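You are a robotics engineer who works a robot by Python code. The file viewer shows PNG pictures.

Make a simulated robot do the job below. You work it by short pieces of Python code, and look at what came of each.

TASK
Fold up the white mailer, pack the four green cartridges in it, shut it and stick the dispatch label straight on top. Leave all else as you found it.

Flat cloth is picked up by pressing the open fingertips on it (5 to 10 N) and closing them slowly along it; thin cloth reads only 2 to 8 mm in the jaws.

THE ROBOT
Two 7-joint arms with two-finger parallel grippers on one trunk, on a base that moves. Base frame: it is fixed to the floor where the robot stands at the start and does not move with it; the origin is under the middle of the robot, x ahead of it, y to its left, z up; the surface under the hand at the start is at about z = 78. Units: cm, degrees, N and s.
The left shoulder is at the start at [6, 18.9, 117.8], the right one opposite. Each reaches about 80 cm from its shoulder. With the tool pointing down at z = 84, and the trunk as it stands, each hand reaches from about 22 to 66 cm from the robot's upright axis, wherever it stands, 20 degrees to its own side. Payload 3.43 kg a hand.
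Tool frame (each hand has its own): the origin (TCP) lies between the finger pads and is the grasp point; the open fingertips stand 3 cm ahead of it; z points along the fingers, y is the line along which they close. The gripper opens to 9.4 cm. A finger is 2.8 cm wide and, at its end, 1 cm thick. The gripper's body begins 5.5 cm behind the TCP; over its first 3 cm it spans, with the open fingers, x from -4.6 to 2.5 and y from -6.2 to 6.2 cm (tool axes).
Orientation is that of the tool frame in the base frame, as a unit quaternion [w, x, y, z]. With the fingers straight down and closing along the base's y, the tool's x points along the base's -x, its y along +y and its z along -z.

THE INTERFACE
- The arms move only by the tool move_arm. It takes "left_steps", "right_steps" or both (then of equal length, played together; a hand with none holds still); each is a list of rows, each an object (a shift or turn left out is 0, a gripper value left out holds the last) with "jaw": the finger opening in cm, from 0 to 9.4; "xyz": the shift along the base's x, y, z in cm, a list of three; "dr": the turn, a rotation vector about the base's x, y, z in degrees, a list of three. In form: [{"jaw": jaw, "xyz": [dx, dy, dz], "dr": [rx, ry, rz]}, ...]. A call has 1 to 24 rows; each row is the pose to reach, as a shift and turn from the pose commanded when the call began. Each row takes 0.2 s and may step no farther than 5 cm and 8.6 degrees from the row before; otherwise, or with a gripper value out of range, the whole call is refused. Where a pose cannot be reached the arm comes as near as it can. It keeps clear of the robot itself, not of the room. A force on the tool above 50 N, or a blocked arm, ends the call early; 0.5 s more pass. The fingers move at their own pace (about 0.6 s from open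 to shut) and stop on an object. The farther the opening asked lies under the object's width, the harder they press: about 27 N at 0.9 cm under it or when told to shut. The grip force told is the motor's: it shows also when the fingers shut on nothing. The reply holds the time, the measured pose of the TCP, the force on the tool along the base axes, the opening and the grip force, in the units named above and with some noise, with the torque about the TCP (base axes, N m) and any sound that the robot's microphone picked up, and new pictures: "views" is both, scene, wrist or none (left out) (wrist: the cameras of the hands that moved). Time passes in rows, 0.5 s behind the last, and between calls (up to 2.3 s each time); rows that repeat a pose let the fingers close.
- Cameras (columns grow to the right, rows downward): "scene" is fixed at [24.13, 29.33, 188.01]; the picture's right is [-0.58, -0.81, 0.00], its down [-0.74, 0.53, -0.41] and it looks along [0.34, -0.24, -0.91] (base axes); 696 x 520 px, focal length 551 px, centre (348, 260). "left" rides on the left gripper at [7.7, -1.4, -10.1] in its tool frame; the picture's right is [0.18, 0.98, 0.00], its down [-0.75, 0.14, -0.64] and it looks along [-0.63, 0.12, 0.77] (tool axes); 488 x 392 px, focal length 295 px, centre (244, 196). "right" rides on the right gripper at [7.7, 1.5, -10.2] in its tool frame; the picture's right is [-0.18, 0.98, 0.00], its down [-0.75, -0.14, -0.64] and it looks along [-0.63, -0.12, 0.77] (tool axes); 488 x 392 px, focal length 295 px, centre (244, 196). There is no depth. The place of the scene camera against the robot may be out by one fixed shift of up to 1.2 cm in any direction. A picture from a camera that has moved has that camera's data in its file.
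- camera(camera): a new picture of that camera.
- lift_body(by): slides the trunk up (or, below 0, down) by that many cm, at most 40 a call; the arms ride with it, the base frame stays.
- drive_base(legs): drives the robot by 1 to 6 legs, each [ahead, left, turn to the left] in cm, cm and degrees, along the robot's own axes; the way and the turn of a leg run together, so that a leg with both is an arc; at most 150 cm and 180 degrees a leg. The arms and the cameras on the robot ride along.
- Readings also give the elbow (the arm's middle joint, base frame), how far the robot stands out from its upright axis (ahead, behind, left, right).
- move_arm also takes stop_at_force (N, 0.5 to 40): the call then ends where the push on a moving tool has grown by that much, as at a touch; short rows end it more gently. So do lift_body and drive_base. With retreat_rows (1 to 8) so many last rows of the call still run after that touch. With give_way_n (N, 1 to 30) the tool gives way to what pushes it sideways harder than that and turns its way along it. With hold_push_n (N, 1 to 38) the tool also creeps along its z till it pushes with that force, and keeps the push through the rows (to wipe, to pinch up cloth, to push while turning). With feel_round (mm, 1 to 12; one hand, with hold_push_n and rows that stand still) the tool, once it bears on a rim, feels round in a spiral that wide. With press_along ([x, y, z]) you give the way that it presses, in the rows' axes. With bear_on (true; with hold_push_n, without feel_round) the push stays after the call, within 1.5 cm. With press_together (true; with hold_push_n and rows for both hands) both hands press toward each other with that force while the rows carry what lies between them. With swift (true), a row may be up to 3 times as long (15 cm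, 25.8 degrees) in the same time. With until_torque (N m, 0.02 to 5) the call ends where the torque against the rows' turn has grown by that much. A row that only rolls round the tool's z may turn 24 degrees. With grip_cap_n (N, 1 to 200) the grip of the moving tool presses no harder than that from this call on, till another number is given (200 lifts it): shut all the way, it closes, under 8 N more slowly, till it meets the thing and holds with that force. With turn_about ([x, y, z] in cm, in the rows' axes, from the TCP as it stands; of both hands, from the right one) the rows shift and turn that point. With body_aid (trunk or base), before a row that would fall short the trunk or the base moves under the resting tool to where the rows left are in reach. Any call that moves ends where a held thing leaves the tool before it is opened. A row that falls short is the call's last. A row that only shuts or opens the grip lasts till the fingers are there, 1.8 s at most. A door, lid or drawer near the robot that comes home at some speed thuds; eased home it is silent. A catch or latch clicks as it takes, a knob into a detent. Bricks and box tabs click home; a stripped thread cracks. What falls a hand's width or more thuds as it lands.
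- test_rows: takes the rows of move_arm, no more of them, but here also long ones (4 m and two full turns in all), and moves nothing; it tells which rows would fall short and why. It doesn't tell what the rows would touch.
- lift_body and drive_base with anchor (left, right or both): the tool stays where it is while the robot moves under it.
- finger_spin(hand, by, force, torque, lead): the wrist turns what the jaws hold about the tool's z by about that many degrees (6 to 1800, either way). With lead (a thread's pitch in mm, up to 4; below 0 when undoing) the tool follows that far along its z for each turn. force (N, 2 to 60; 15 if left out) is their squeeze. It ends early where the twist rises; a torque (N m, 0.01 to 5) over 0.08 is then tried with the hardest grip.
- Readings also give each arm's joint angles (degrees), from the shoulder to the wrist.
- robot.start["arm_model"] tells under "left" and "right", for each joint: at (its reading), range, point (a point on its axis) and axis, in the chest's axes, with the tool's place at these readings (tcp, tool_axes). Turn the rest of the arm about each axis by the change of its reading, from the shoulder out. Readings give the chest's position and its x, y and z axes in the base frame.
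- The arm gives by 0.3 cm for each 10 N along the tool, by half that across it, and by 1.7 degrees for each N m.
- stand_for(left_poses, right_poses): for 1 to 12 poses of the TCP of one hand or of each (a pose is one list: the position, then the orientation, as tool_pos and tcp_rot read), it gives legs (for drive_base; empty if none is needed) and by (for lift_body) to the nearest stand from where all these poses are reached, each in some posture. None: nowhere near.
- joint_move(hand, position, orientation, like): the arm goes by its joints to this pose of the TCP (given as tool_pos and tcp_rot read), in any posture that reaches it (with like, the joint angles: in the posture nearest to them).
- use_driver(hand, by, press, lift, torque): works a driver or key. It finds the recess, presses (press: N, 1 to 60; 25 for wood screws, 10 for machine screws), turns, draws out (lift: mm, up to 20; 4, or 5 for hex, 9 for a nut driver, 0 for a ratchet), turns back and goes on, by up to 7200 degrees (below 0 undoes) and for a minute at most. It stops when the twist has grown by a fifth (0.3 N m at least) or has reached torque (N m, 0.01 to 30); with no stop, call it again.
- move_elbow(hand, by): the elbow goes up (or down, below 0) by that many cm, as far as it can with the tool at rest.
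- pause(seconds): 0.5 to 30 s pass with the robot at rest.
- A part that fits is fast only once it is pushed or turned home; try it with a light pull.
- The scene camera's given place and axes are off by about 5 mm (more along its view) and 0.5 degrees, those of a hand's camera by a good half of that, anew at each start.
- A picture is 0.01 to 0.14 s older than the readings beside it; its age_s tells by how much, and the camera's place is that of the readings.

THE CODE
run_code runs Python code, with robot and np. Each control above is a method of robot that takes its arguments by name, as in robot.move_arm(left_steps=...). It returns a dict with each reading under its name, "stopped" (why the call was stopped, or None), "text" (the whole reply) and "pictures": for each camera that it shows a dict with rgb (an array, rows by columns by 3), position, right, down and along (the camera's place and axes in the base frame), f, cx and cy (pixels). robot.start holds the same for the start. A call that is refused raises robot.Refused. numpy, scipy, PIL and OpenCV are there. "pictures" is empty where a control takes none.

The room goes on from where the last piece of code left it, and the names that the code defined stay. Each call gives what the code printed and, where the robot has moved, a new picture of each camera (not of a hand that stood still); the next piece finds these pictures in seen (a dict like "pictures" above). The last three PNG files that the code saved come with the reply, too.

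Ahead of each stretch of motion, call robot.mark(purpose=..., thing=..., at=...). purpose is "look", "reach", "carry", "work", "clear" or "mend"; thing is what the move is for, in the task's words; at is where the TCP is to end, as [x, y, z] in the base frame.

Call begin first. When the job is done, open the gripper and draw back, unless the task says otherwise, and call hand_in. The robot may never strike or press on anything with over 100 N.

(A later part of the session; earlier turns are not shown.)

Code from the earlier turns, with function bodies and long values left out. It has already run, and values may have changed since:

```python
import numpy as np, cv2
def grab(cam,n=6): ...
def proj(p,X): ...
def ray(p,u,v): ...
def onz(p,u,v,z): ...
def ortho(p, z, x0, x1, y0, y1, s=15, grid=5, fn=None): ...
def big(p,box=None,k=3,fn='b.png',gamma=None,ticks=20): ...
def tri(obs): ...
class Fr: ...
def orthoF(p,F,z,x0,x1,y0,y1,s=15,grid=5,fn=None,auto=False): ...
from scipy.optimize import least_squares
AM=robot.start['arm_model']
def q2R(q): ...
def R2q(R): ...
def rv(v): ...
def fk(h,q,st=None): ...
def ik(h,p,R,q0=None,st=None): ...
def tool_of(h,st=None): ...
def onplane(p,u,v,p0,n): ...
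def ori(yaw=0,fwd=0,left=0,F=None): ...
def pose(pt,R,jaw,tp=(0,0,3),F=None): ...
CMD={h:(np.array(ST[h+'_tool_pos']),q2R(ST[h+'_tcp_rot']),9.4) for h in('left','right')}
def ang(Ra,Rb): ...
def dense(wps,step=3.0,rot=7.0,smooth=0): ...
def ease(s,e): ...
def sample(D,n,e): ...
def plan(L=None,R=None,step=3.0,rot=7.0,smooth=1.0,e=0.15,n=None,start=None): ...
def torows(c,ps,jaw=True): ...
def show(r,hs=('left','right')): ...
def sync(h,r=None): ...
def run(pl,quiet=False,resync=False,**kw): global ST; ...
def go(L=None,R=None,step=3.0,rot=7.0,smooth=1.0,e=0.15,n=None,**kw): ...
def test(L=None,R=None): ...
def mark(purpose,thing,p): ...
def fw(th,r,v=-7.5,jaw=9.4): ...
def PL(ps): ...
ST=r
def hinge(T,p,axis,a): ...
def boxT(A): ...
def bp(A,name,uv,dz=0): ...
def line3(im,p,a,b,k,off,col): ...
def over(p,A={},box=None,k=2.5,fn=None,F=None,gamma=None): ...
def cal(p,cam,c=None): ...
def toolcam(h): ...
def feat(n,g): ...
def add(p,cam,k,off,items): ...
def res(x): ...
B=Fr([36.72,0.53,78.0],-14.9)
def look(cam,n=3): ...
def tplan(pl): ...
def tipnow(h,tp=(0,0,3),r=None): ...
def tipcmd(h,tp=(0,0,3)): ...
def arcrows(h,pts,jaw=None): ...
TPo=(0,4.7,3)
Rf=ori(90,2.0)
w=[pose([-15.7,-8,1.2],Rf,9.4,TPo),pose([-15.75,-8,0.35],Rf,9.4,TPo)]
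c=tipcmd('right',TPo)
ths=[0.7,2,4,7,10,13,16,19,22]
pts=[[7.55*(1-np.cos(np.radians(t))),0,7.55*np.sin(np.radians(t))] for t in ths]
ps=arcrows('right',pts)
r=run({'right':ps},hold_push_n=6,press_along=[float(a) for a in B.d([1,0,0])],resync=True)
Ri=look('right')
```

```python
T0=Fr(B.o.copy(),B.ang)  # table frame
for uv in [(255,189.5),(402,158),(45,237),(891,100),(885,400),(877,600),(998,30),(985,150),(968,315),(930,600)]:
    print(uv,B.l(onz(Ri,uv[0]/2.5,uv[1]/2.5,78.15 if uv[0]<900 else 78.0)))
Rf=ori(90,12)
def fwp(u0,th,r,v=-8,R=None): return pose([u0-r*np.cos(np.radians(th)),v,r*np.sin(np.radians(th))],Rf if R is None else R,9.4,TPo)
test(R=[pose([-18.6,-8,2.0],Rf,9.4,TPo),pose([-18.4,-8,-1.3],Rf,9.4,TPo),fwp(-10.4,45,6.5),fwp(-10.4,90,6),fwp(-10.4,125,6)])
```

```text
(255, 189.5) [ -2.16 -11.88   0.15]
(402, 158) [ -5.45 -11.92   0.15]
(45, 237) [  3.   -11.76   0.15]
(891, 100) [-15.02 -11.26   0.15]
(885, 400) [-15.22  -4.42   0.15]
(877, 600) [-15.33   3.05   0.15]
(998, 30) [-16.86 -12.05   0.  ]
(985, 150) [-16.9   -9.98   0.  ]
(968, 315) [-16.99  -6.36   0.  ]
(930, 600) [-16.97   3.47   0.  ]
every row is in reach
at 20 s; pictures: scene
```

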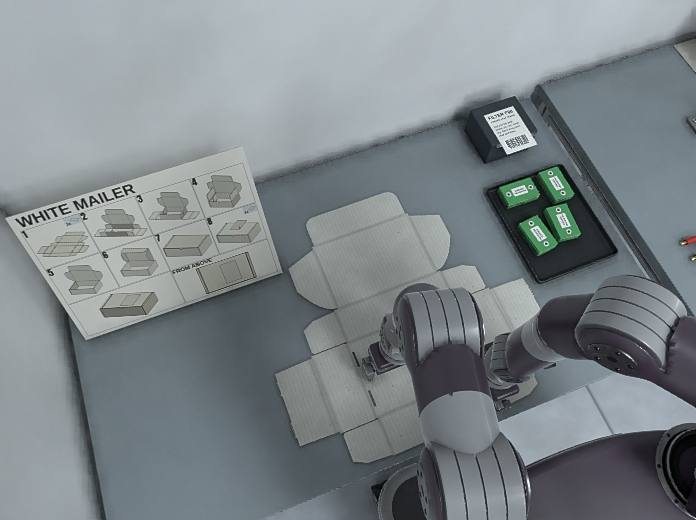

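```python
sync('left')
c=CMD['left']
ds=[0,0.15,0.5,1.0,1.5,2.0,2.5,2.85,3.0,3.0]
ps=[(c[0]+B.d([-d,0,0]),c[1],c[2]) for d in ds]
mark('carry','white mailer: slide its front wall over the table edge',ps[-1])
r=run({'left':ps},hold_push_n=12,bear_on=True,resync=True)
Ri=look('right');Li=look('left')
over(Ri,{},None,2.5,'r.png',F=Fr(B.w([-2.85,0,0]),B.ang+1.1));
```

```text
left t22.5 tip [-2.3   5.59  0.28] err [0.15 0.04 0.14] 0.5deg F [ 3.4  -0.34  9.5 ] T [ 0.07 -0.11 -0.04] jaw 9.42 0.1
   > left joints allow a turn about the tool's z of: [350.0, -150.0]
at 23 s; pictures: scene, left, r.png
```

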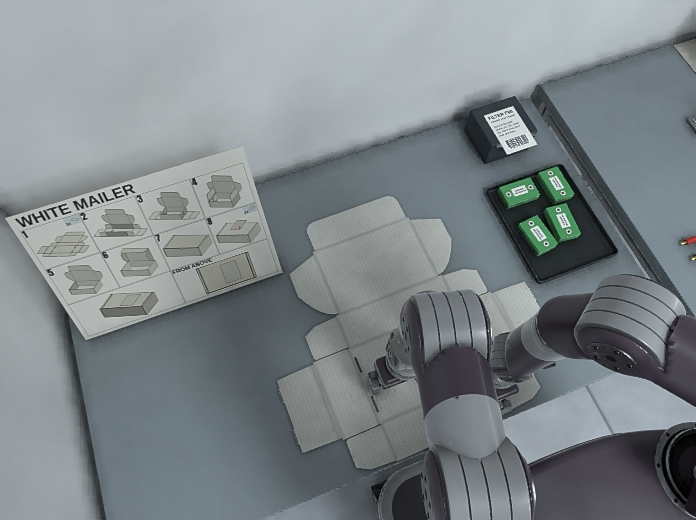

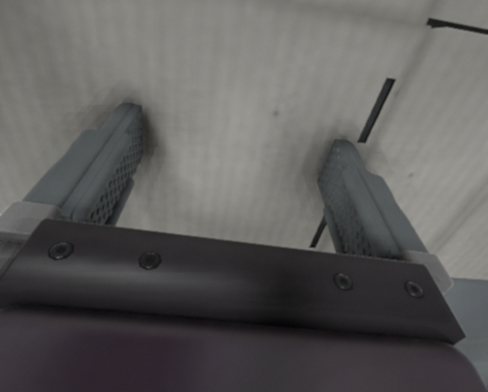

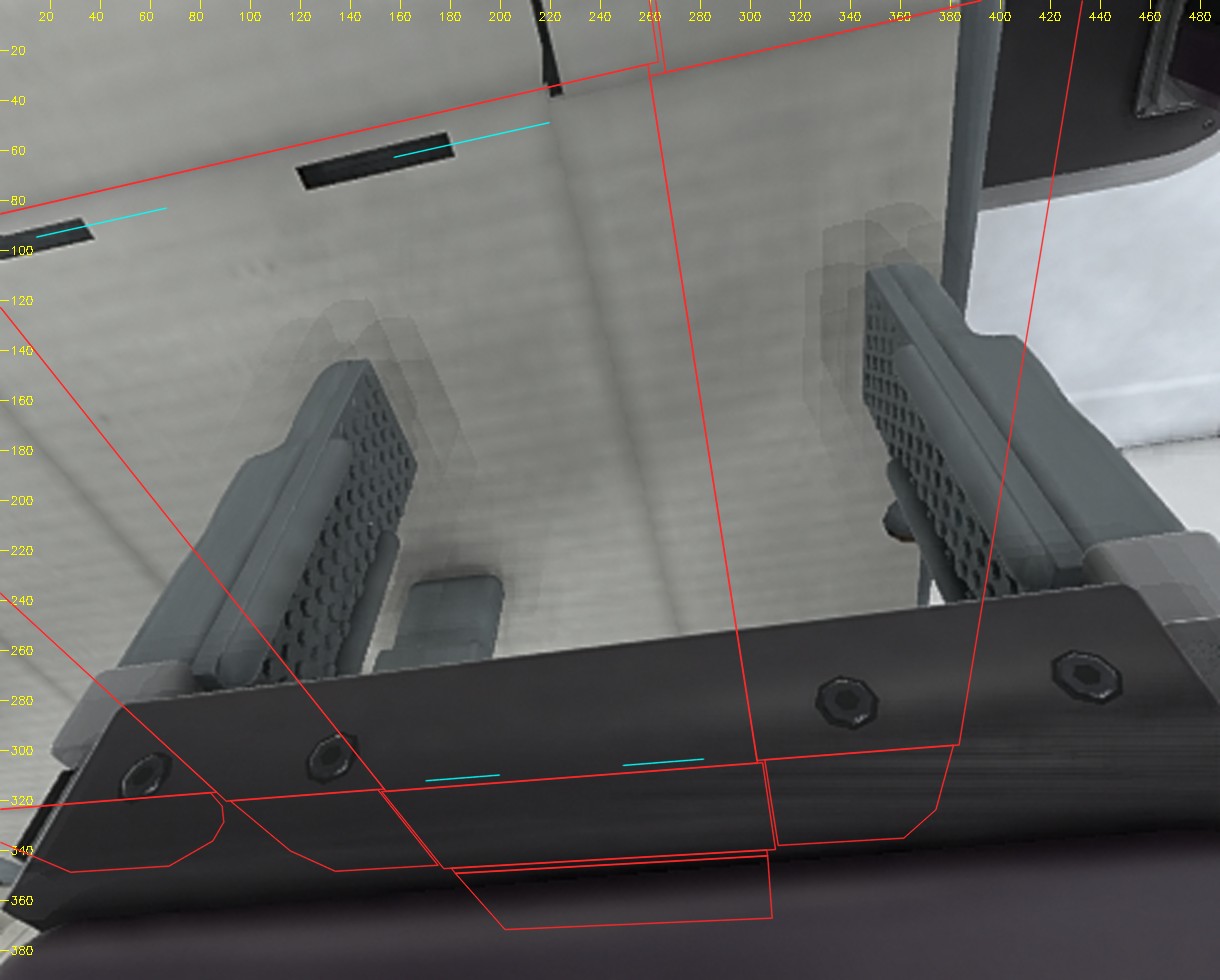

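```python
c=CMD['left']
ds=[0,0,0,0,0,0.15,0.5,1.0,1.5,1.85,2.0,2.0]
ps=[(c[0]+B.d([-d,0,0]),c[1],c[2]) for d in ds]
mark('carry','white mailer: slide its front wall over the table edge',ps[-1])
r=run({'left':ps},hold_push_n=16,bear_on=True,resync=True)
Ri=look('right');Li=look('left')
over(Ri,{},None,2.5,'r.png',F=Fr(B.w([-3.0,0,0]),B.ang+1.1));
```

```text
left t25.1 tip [-4.66  5.53  0.27] err [-0.36 -0.05 -0.01] 0.5deg F [ 4.95  1.63 18.1 ] T [ 0.21 -0.11 -0.21] jaw 9.42 0.1
   > left joints allow a turn about the tool's z of: [350.0, -320.0]
at 25 s; pictures: scene, left, r.png
```

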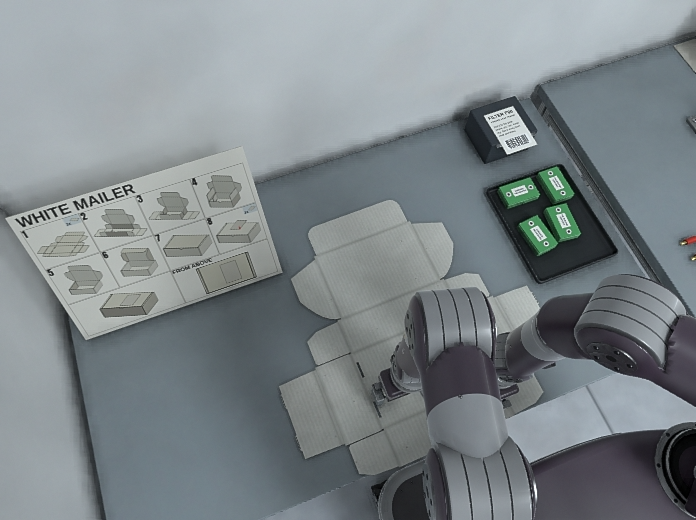

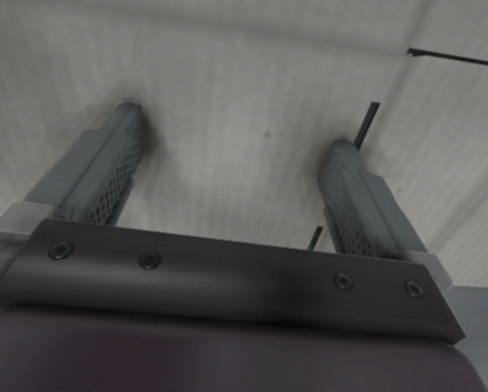

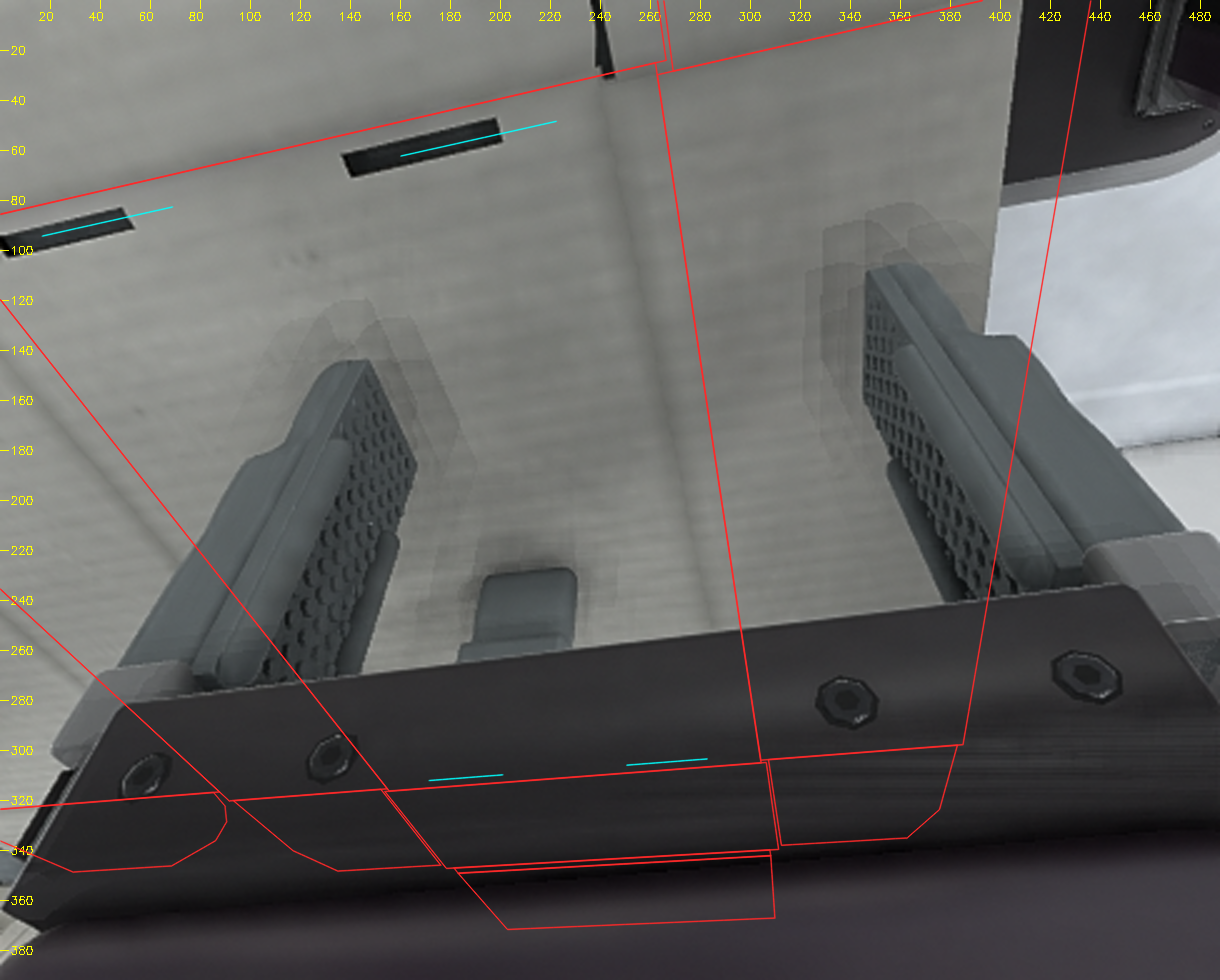

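```python
sync('right')
Rf=ori(90,14)
Lw=[pose([-4.3,5.5,1.0],ori(0),9.4),pose([2.0,5.5,1.0],ori(0),9.4),pose([2.6,5.5,0.3],ori(0),9.4)]
Rw=[pose([-19.3,-7.5,1.5],Rf,9.4,TPo)]
pl=plan(Lw,Rw,step=1.6,rot=3,smooth=0.4)
if tplan(pl):
    mark('mend','white mailer: hold its floor farther back',Lw[-1])
    run(pl)
    c=CMD['left']
    ds=[0,0,0,0,0.15,0.5,1.0,1.5,2.0,2.45,2.6,2.6]
    ps=[(c[0]+B.d([-d,0,0]),c[1],c[2]) for d in ds]
    mark('carry','white mailer: slide its front wall over the table edge',ps[-1])
    r=run({'left':ps},hold_push_n=24,bear_on=True,resync=True)
    Ri=look('right');Li=look('left')
    over(Ri,{},None,2.5,'r.png',F=Fr(B.w([-3.3,0,0]),B.ang+1.1));
```

```text
6 left hand would fall short: row 3, 4, 5, 6 (row 3: the arm can't take that pose from this posture; short by 0.7 cm and 0.0 degrees; another posture of the arm reaches the last pose; with body_aid the robot looks for a place from which the rows are in reach)
right hand would fall short: row 6 (row 6: the arm would meet the robot's body; short by 0.4 cm and 1.0 degrees; the last pose is in reach with the trunk moved by -10.0 cm; with body_aid the robot looks for a place from which the rows are in reach)
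at 25 s; pictures: scene
```

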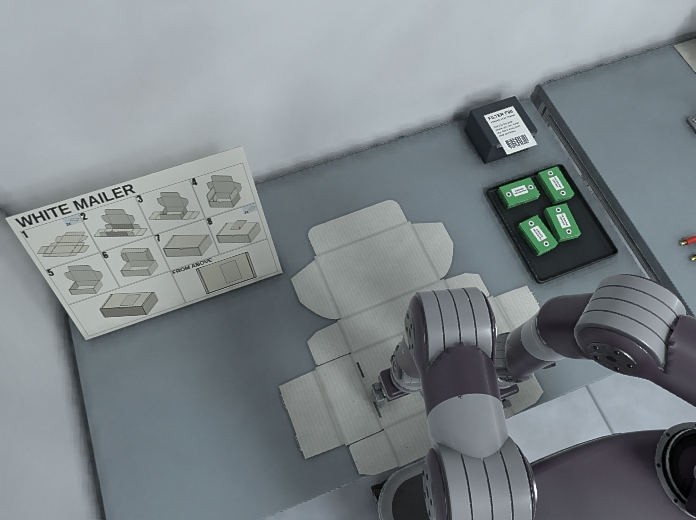

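```python
print(ST['left_joint angles'],ST['right_joint angles'],ST['chest position'])
test(L=Lw)
test(L=[pose([2.6,5.5,1.3],ori(0),9.4)])
for dz in(0,-10,-15,-20):
    st=dict(ST);st['chest position']=list(np.array(ST['chest position'])+[0,0,dz])
    print(dz)
    for h,p in(('left',Lw[-1]),('right',pose([-19,-7.5,-1.5],Rf,9.4,TPo)),('right',pose([22,-18,0],ori(0),9.4,(0,-4.7,3)))):
        q,e=ik(h,p[0],p[1],AM[h]['at'],st);print(h,q,round(e,2))
print(robot.stand_for(left_poses=PL(Lw),right_poses=PL([pose([-19,-7.5,-1.5],ori(90,25),9.4,TPo)]))['text'])
```

```text
[-16.3, 43.9, 34.9, 102.0, -0.9, -0.9, 16.1] [-33.4, 25.4, 55.4, 94.8, -21.6, 3.0, -34.6] [-2.81, 5.97, 117.8]
every row is in reach
every row is in reach
0
left [-13.7   49.07  31.41  86.95  -0.23  12.58  13.52] 0.0
right [-49.69  37.9   50.66 108.62  23.   -28.24 -61.24] 0.0
right [-10.12  96.45 -11.52  39.6    0.07  55.    10.5 ] 0.34
-10
left [-13.71  33.36  27.97  97.08  -0.14  21.6   13.43] 0.0
right [-49.67  24.26  34.08 130.71  31.06 -20.98 -70.12] 0.01
right [-10.11  79.11 -11.76  56.81   0.07  55.    10.49] 0.56
-15
left [-13.72  26.85  24.96 100.32  -0.11  27.88  13.4 ] 0.0
right [-49.67 -18.    69.11 111.46 -52.38  13.48  10.85] 0.01
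right [-10.11  71.37 -12.07  63.66   0.07  55.    10.49] 1.34
-20
left [-13.72  21.32  21.47 102.07  -0.09  35.15  13.38] 0.0
right [-49.66 -18.    53.33 121.27 -37.3   17.75  -4.81] 0.01
right [-10.1   64.08 -12.17  69.29   0.06  55.    10.49] 2.49
legs: [[-7.5, 0.0, 0.0]]
by: 0.0
at 25 s; pictures: scene
```

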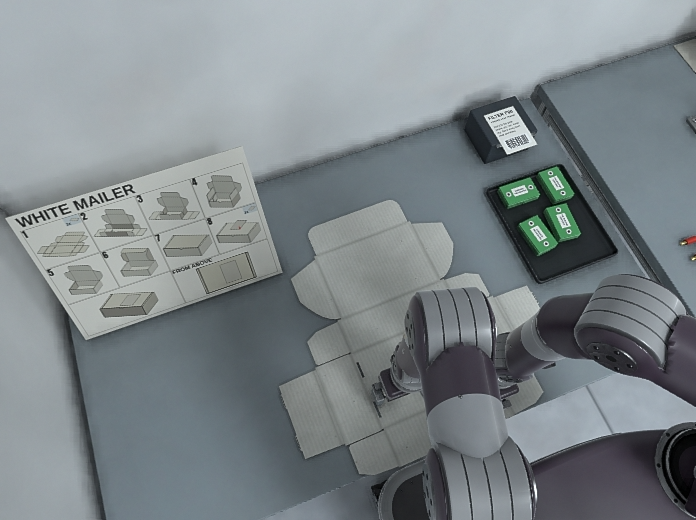

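```python
mark('mend','white mailer: make room for the front wall',CMD['left'])
r=robot.drive_base(legs=[[-7,0,0]],anchor='both');ST=r;show(r)
for h in CMD: sync(h)
print(B.l([*r['robot x, y, heading'][:2],0]),ST['left_joint angles'],ST['right_joint angles'])
Rf=ori(90,25)
c=tipcmd('left')
Lw=[pose([c[0]+0.3,5.5,1.1],ori(0),9.4),pose([2.0,5.5,1.1],ori(0),9.4),pose([2.6,5.5,0.3],ori(0),9.4)]
Rw=[pose([-19.3,-7.5,1.2],Rf,9.4,TPo)]
pl=plan(Lw,Rw,step=1.6,rot=4,smooth=0.4)
ok=tplan(pl)
test(R=Rw+[pose([-18,-7.5,-1.5],Rf,9.4,TPo),pose([-16.5,-7.5,0.5],Rf,9.4,TPo),pose([-14,-7.5,4],Rf,9.4,TPo)])
if ok:
    mark('mend','white mailer: hold its floor farther back',Lw[-1])
    run(pl)
    c=CMD['left']
    ds=[0,0,0,0,0.15,0.5,1.0,1.5,2.0,2.3,2.4,2.4]
    ps=[(c[0]+B.d([-d,0,0]),c[1],c[2]) for d in ds]
    mark('carry','white mailer: slide its front wall over the table edge',ps[-1])
    r=run({'left':ps},hold_push_n=22,bear_on=True,resync=True)
    Ri=look('right');Li=look('left')
    over(Ri,{},None,2.5,'r.png',F=Fr(B.w([-3.3,0,0]),B.ang+1.1));
```

```text
left t27.2 tip [-4.64  5.53  0.27] err [ 0.02 -0.    0.  ] 0.3deg F [-2.36  0.3  16.3 ] T [ 0.05  0.01 -0.2 ] jaw 9.42 0.0
right t27.2 tip [-9.07 -8.01  3.02] err [-0.03 -0.01  0.02] 0.0deg F [-0.66  0.55 -0.3 ] T [ 0.01  0.   -0.01] jaw 9.41 0.0
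   > cut short: leg 1
[-42.89  -4.87 -78.  ] [-14.8, 43.8, 36.8, 93.8, 0.3, 5.7, 13.5] [-30.4, 34.6, 42.0, 98.5, -17.3, 3.4, -41.8]
7 right hand would fall short: row 6, 7 (row 6: the arm would meet the robot's body; short by 0.5 cm and 1.0 degrees; the last pose is in reach with the trunk moved by -10.0 cm; with body_aid the robot looks for a place from which the rows are in reach)
right hand would fall short: row 1, 2 (row 1: the arm would meet the robot's body; short by 1.0 cm and 3.0 degrees; another posture of the arm reaches the last pose; with body_aid the robot looks for a place from which the rows are in reach)
at 27 s; pictures: scene
```

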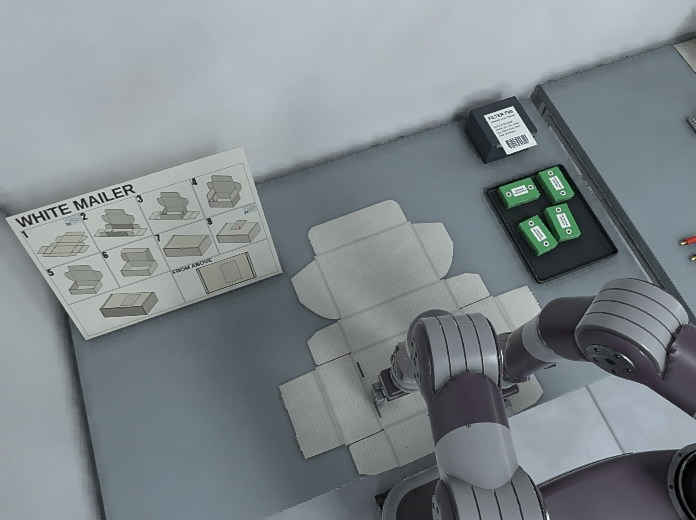

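```python
print(ST['text'])
for a in(20,17,14):
    Rf=ori(90,a);print(a)
    tplan(plan(None,[pose([-19.3,-7.5,1.2],Rf,9.4,TPo),pose([-18.2,-7.5,-1.5],Rf,9.4,TPo),pose([-16.5,-7.5,0.5],Rf,9.4,TPo),pose([-14,-7.5,4],Rf,9.4,TPo)],step=1.6,rot=4))
```

```text
time_s: 27.2
left_tool_pos: [33.66, 7.07, 81.27]
left_tcp_rot: [-0.001, 0.135, 0.991, 0.0]
left_wrist_force: [-2.2, 0.9, 16.3]
left_still pressing with: 16
left_ft_torque: [0.05, 0.0, -0.2]
left_opening: 9.42
left_grip_force: 0.0
left_joint angles: [-14.8, 43.8, 36.8, 93.8, 0.3, 5.7, 13.5]
left_elbow: [28.21, 9.96, 128.57]
right_tool_pos: [25.8, -4.85, 84.02]
right_tcp_rot: [0.01, -0.609, 0.793, -0.013]
right_wrist_force: [-0.5, 0.7, -0.3]
right_ft_torque: [0.01, 0.0, -0.01]
right_opening: 9.41
right_grip_force: 0.0
right_joint angles: [-30.4, 34.6, 42.0, 98.5, -17.3, 3.4, -41.8]
right_elbow: [19.46, -6.04, 131.1]
trunk travel left (down, up): [-75.0, 24.0]
robot x, y, heading: [-5.98, 6.85, -14.4]
stands out: [42.8, 25.1, 26.9, 27.8]
chest position: [-5.78, 6.62, 117.71]
chest axes: [[0.9683, -0.2498, -0.0002], [0.2498, 0.9683, 0.0], [0.0002, -0.0001, 1.0]]
cut short: leg 1
20
13 every row is in reach
17
13 every row is in reach
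14
12 every row is in reach
at 27 s; pictures: scene
```

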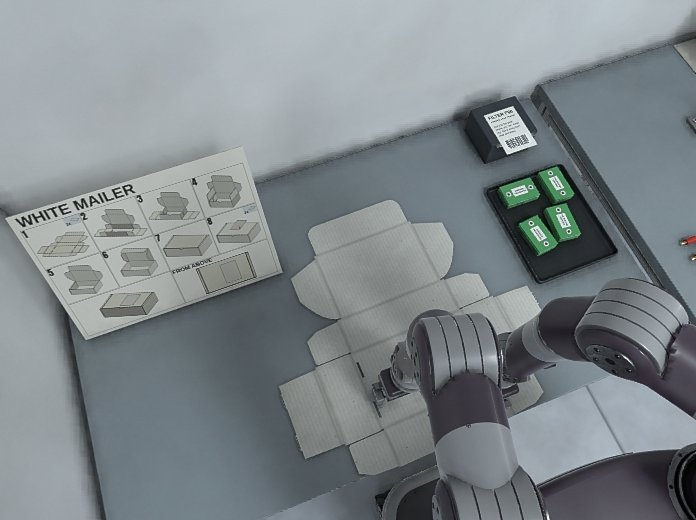

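```python
Rf=ori(90,20)
Rw=[pose([-19.2,-7.5,1.2],Rf,9.4,TPo)]
pl=plan(Lw,Rw,step=1.6,rot=4,smooth=0.4)
if tplan(pl):
    mark('mend','white mailer: hold its floor farther back',Lw[-1])
    run(pl)
    c=CMD['left']
    ds=[0,0,0,0,0.15,0.5,1.0,1.5,2.0,2.3,2.4,2.4]
    ps=[(c[0]+B.d([-d,0,0]),c[1],c[2]) for d in ds]
    mark('carry','white mailer: slide its front wall over the table edge',ps[-1])
    r=run({'left':ps},hold_push_n=22,bear_on=True,resync=True)
    Ri=look('right');Li=look('left')
    over(Ri,{},None,2.5,'r.png',F=Fr(B.w([-3.3,0,0]),B.ang+1.1));
```

```text
7 every row is in reach
left t30.4 tip [2.52 5.46 0.29] err [-0.07 -0.04 -0.01] 0.5deg F [-5.04  1.45 13.6 ] T [-0.    0.04 -0.05] jaw 9.41 0.1
right t30.4 tip [-14.89  -7.51   2.78] err [-0.11 -0.02 -0.03] 0.3deg F [-0.02 -0.32  0.  ] T [-0.03  0.01  0.  ] jaw 9.41 0.0
   > left joints allow a turn about the tool's z of: [180.0, -160.0]
   > right joints allow a turn about the tool's z of: [20.0, -290.0]
left t33.1 tip [1.09 5.44 0.22] err [ 0.86 -0.06 -0.08] 1.0deg F [ 9.36  1.77 23.4 ] T [0.   0.07 0.03] jaw 9.37 0.1
   > left joints allow a turn about the tool's z of: [180.0, -150.0]
at 33 s; pictures: scene, right, left, r.png
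```

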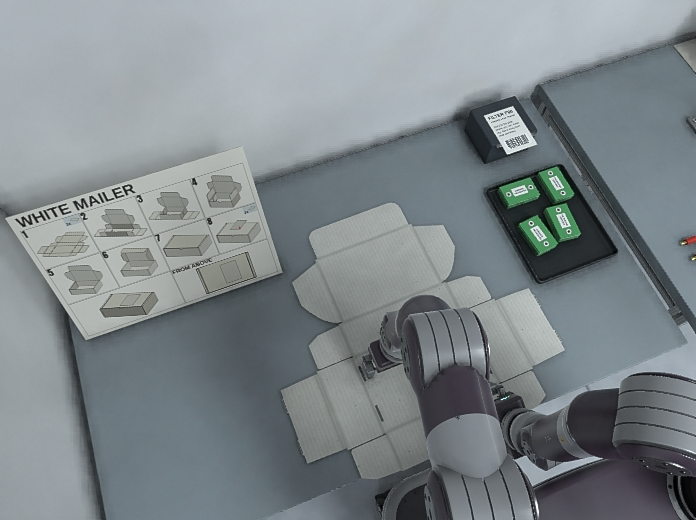

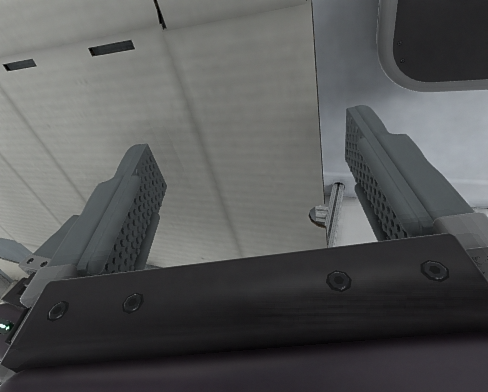

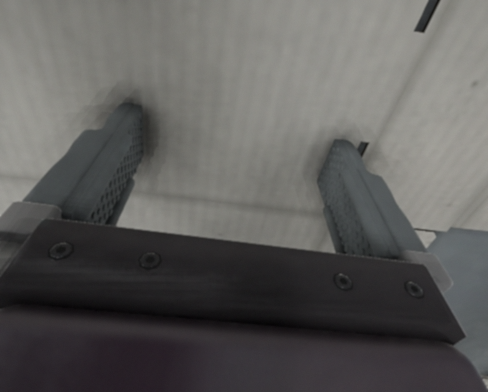

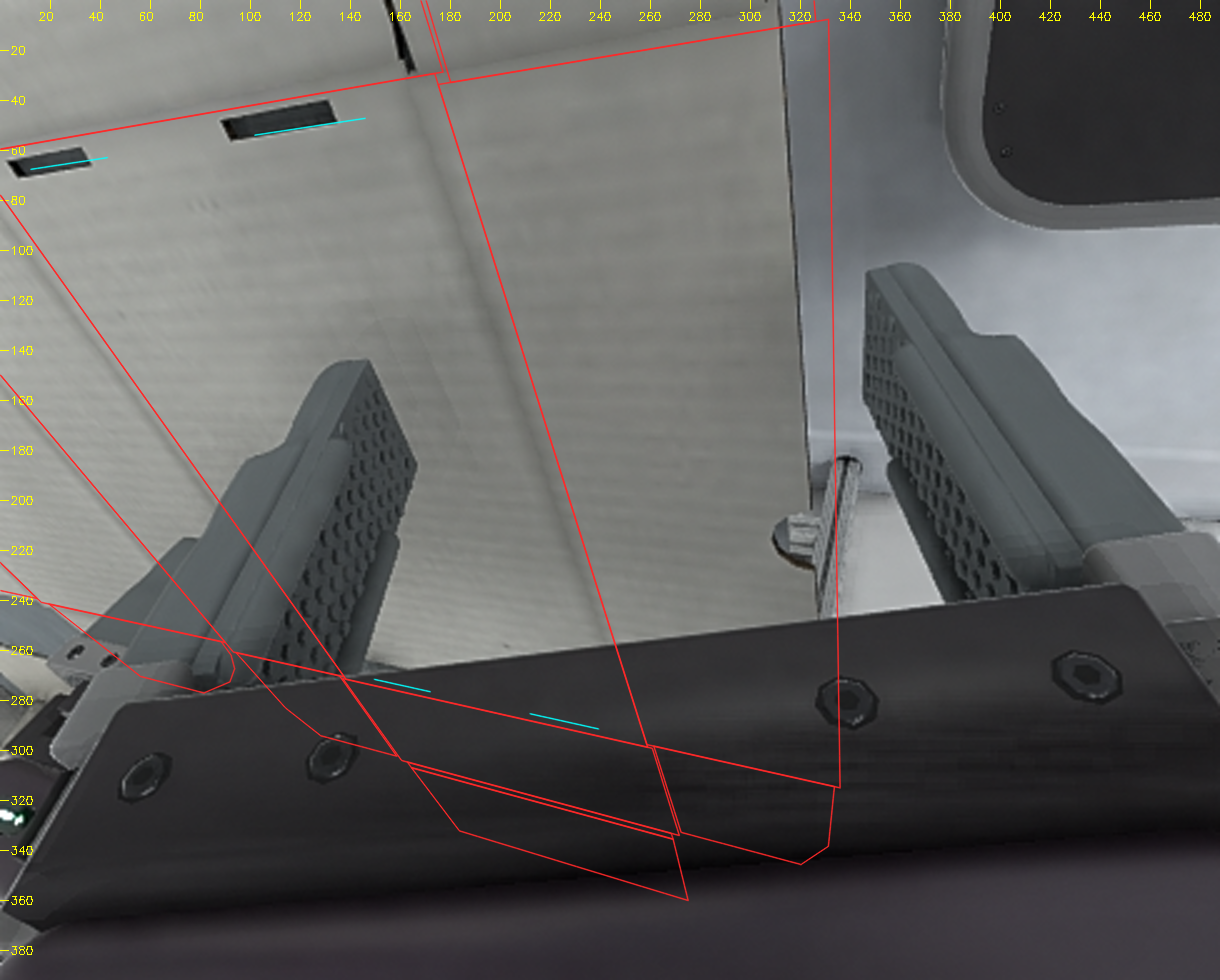

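```python
def fitpose(obs,F0,A={},free=(),pw=None,prior=0.0):
    # obs: (pic, panel, (u,v), pixel)
    def f(x):
        F=Fr([x[0],x[1],F0.o[2]],x[2]);AA={**A,**dict(zip(free,x[3:]))};o=[]
        for p,n,uv,px in obs: o+=list(proj(p,F.w(bp(AA,n,uv)))-np.array(px))
        o+=[(x[0]-F0.o[0])*prior,(x[1]-F0.o[1])*prior,(x[2]-F0.ang)*prior*0.3]
        return np.array(o)
    s=least_squares(f,[F0.o[0],F0.o[1],F0.ang]+[A.get(k,0) for k in free])
    F=Fr([s.x[0],s.x[1],F0.o[2]],s.x[2]);print('pose in table frame',T0.l(F.o),round(F.ang-T0.ang,2),dict(zip(free,s.x[3:].round(1))),'res',s.fun[:-3].round(1))
    return F,{**A,**dict(zip(free,s.x[3:]))}
k=2.5
obs=[(Ri,'base',(-2.56,-11.9),(225.5/k,130.5/k)),(Ri,'base',(-5.78,-11.9),(333/k,111/k)),(Ri,'base',(5.78,-11.9),(12.5/k,169/k)),(Ri,'base',(2.56,-11.9),(87/k,156/k)),(Li,'base',(-2.56,11.9),(420.5,31.5)),(Li,'base',(2.56,11.9),(365.5,143))]
B,_=fitpose(obs,B)
for uv in[(781,30),(795,250),(811,500)]: print(B.l(onz(Ri,uv[0]/k,uv[1]/k,78.15)))
print('table edge',B.l(T0.w([-16.95,-7.5,0])),'finger',tipnow('right',TPo),tipnow('left'))
Si=look('scene');over(Si,{},(260,170,600,500),3.5,'s.png');
```

```text
pose in table frame [-2.74 -0.1   0.  ] 1.78 {} res [ 0.  -1.2 -0.6 -1.   0.1 -1.3 -0.3 -1.4  2.2  1.2  1.7  0.7]
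[-15.4  -11.86   0.15]
[-15.42  -8.09   0.15]
[-15.44  -1.54   0.15]
table edge [-14.44  -6.96   0.  ] finger [-16.61  -6.91   1.14] [4.   5.42 0.22]
at 33 s; pictures: s.png
```

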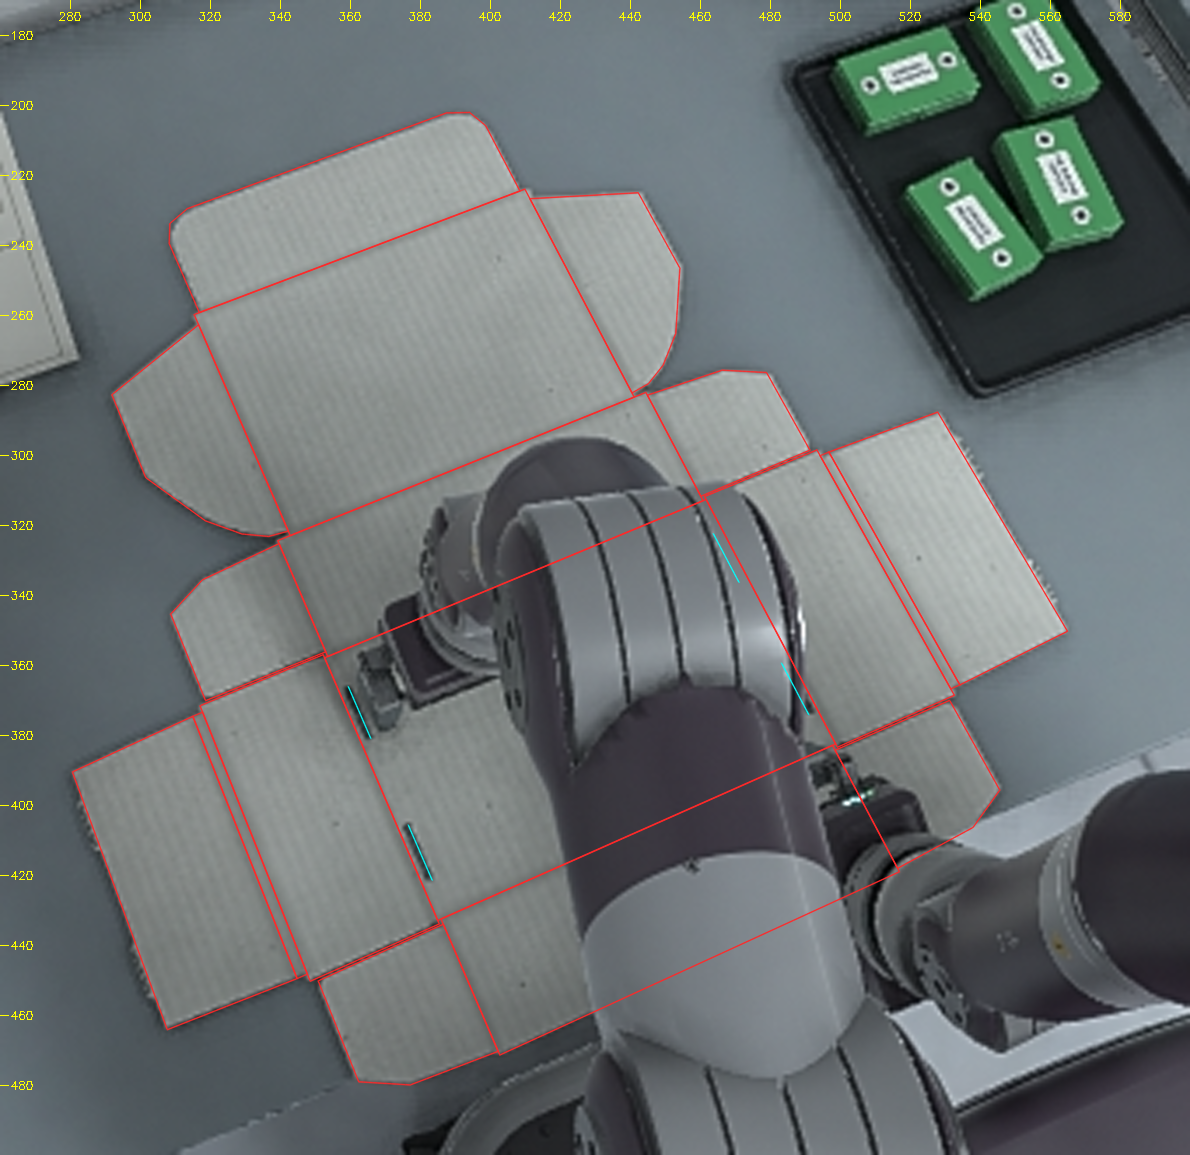

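```python
sync('right')
Rf=ori(90,20)
def fpath(th,s=1.7,tilt=20,v=-7.0):
    t=np.radians(th);a=np.radians(tilt)
    if th<=90-tilt: p=[-7.9-7.55*np.cos(t)+s*np.sin(a),v,7.55*np.sin(t)-s*np.cos(a)]
    else: p=[-7.9-(7.55-s)*np.cos(t),v,(7.55-s)*np.sin(t)]
    return pose(p,ori(90,tilt),9.4,TPo)
w=[pose([-15.75,-7,-0.3],Rf,9.4,TPo),pose([-15.15,-7,-1.6],Rf,9.4,TPo)]
mark('reach','white mailer: under the front wall edge',w[-1])
r=go(R=w,step=0.9,smooth=0.3)
print(tipnow('right',TPo))
r=robot.pause(seconds=0.6);F0R=np.array(r['right_mean force']);print(F0R)
w=[fpath(t) for t in(2,8,14,20,25,30)]
mark('work','white mailer: fold up the front wall',w[-1])
pl=plan(None,w,step=0.7,smooth=0.3);pl['right']+=[pl['right'][-1]]*4
r=run(pl);print(B.dl(np.array(r['right_mean force'])-F0R),tipnow('right',TPo));show(r,['left'])
Ri=look('right');over(Ri,{'f':30},None,2.5,'r.png');
```

```text
right t34.7 tip [-10.84  -6.93   0.06] err [-0.1   0.07  0.05] 0.3deg F [-1.42  0.39 -1.  ] T [-0.01 -0.    0.  ] jaw 9.41 0.2
   > right joints allow a turn about the tool's z of: [90.0, -280.0]
[-15.26  -6.92  -1.54]
[ 0.06  0.02 -0.08]
right t37.6 tip [-9.86 -7.2   3.8 ] err [-0.4  -0.19  0.03] 0.5deg F [-6.15  0.41 -2.4 ] T [-0.06  0.11 -0.02] jaw 9.41 0.5
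   > right joints allow a turn about the tool's z of: [120.0, -280.0]
[-6.7  -0.12 -1.68] [-14.29  -7.2    2.23]
left t37.6 tip [3.96 5.41 0.21] err [-0.04 -0.01 -0.01] 0.0deg F [ 8.21  0.89 21.5 ] T [-0.01  0.02  0.09] jaw 9.37 0.0
   > right joints allow a turn about the tool's z of: [120.0, -280.0]
at 38 s; pictures: scene, right, r.png
```

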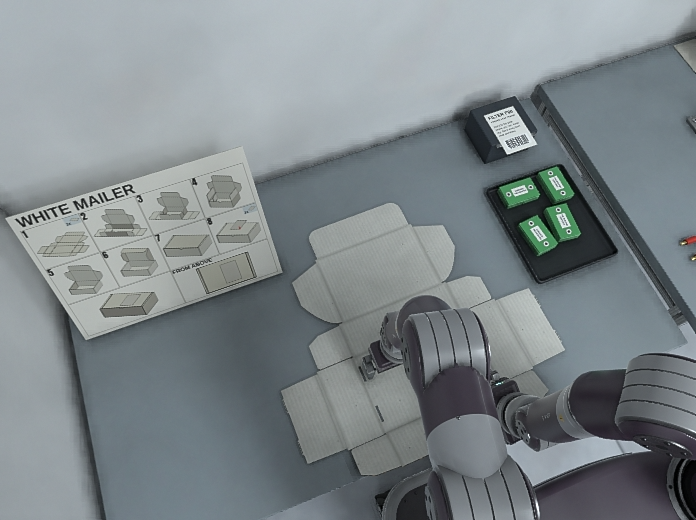

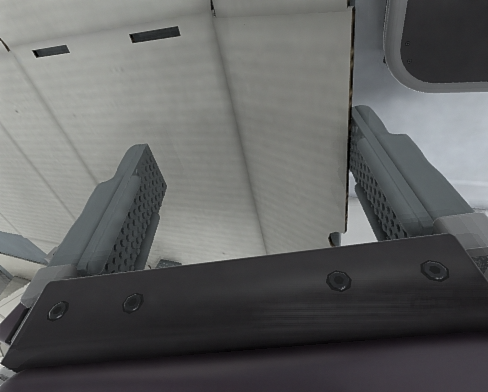

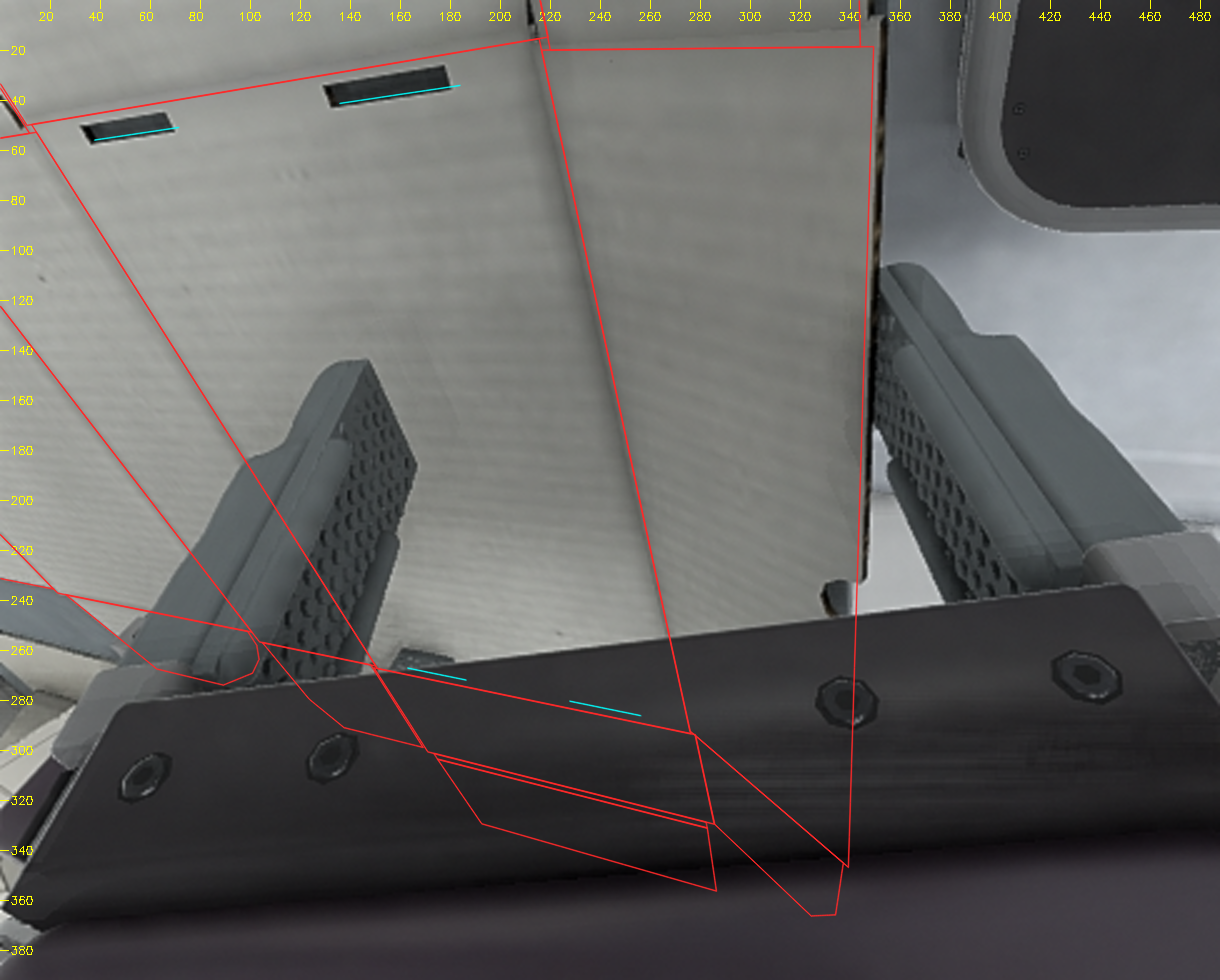

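```python
w=[fpath(t,s=1.7-0.4*min(1,(t-30)/40)) for t in(38,46,54,62,70,80,90,100,110)]
mark('work','white mailer: fold up the front wall',w[-1])
pl=plan(None,w,step=1.0,smooth=0.3);pl['right']+=[pl['right'][-1]]*4
if tplan(pl):
    r=run(pl);print(B.dl(np.array(r['right_mean force'])-F0R),tipnow('right',TPo));show(r,['left'])
    Ri=look('right');over(Ri,{'f':107},None,2.5,'r.png');
```

```text
16 every row is in reach
right t40.9 tip [-1.63 -7.07  7.51] err [-0.25 -0.07  0.04] 0.6deg F [-3.25 -0.14  2.4 ] T [-0.03  0.22  0.03] jaw 9.41 0.1
   > right joints allow a turn about the tool's z of: [180.0, -260.0]
[-2.92 -0.74  1.92] [-6.06 -7.06  5.95]
left t40.9 tip [3.95 5.4  0.2 ] err [-0.05 -0.02 -0.02] 0.2deg F [ 7.97  0.62 21.6 ] T [-0.02  0.01  0.16] jaw 9.37 0.0
   > right joints allow a turn about the tool's z of: [180.0, -260.0]
at 41 s; pictures: scene, right, r.png
```

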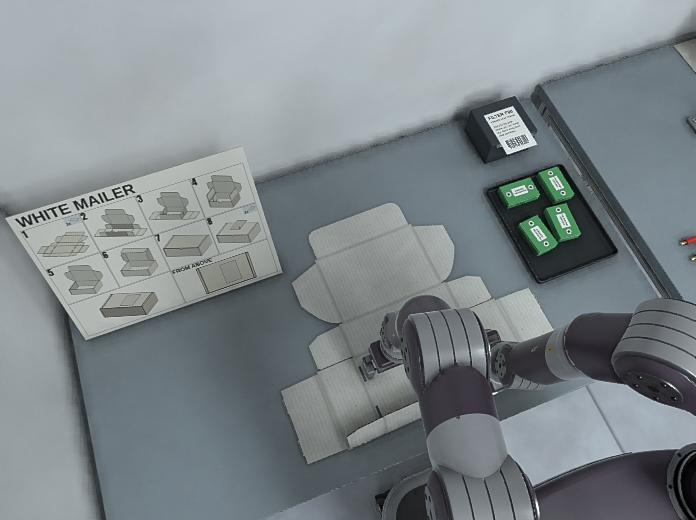

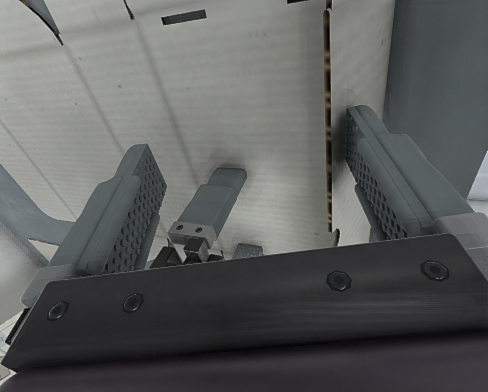

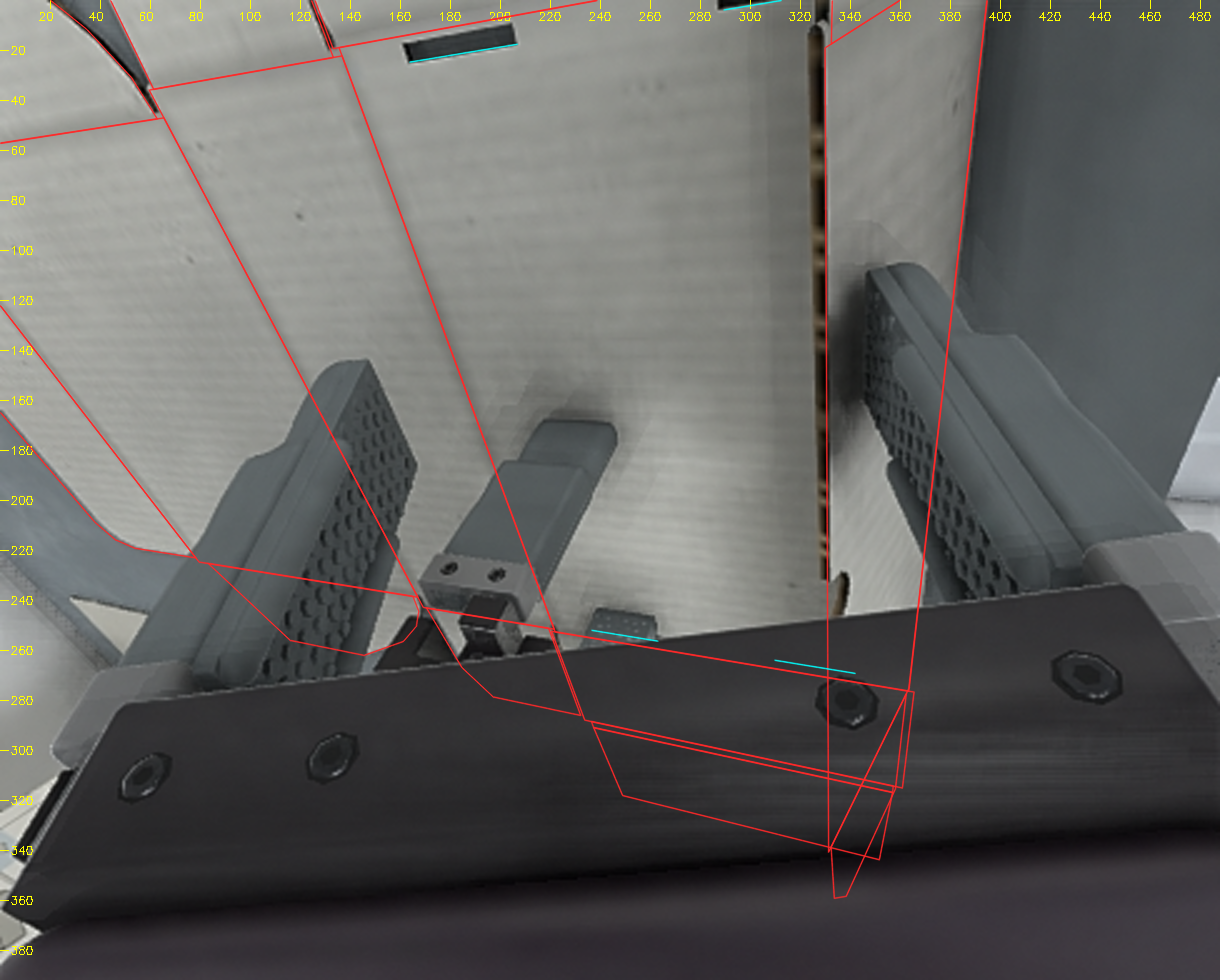

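```python
w=[fpath(t,s=1.3) for t in(100,90,80,72)]
mark('clear','white mailer: front wall',w[-1])
pl=plan(None,w,step=1.2,smooth=0.3);pl['right']+=[pl['right'][-1]]*2
r=run(pl);print(B.dl(np.array(r['right_mean force'])-F0R),tipnow('right',TPo))
Ri=look('right');over(Ri,{'f':85},None,2.5,'r.png');
```

```text
right t42.4 tip [-5.57 -6.92  7.64] err [-0.15  0.08  0.09] 0.2deg F [-0.57  0.69 -0.8 ] T [-0.02  0.06  0.01] jaw 9.41 0.1
   > right joints allow a turn about the tool's z of: [160.0, -270.0]
[-1.05 -0.06 -0.53] [-9.99 -6.9   6.04]
at 42 s; pictures: scene, right, r.png
```

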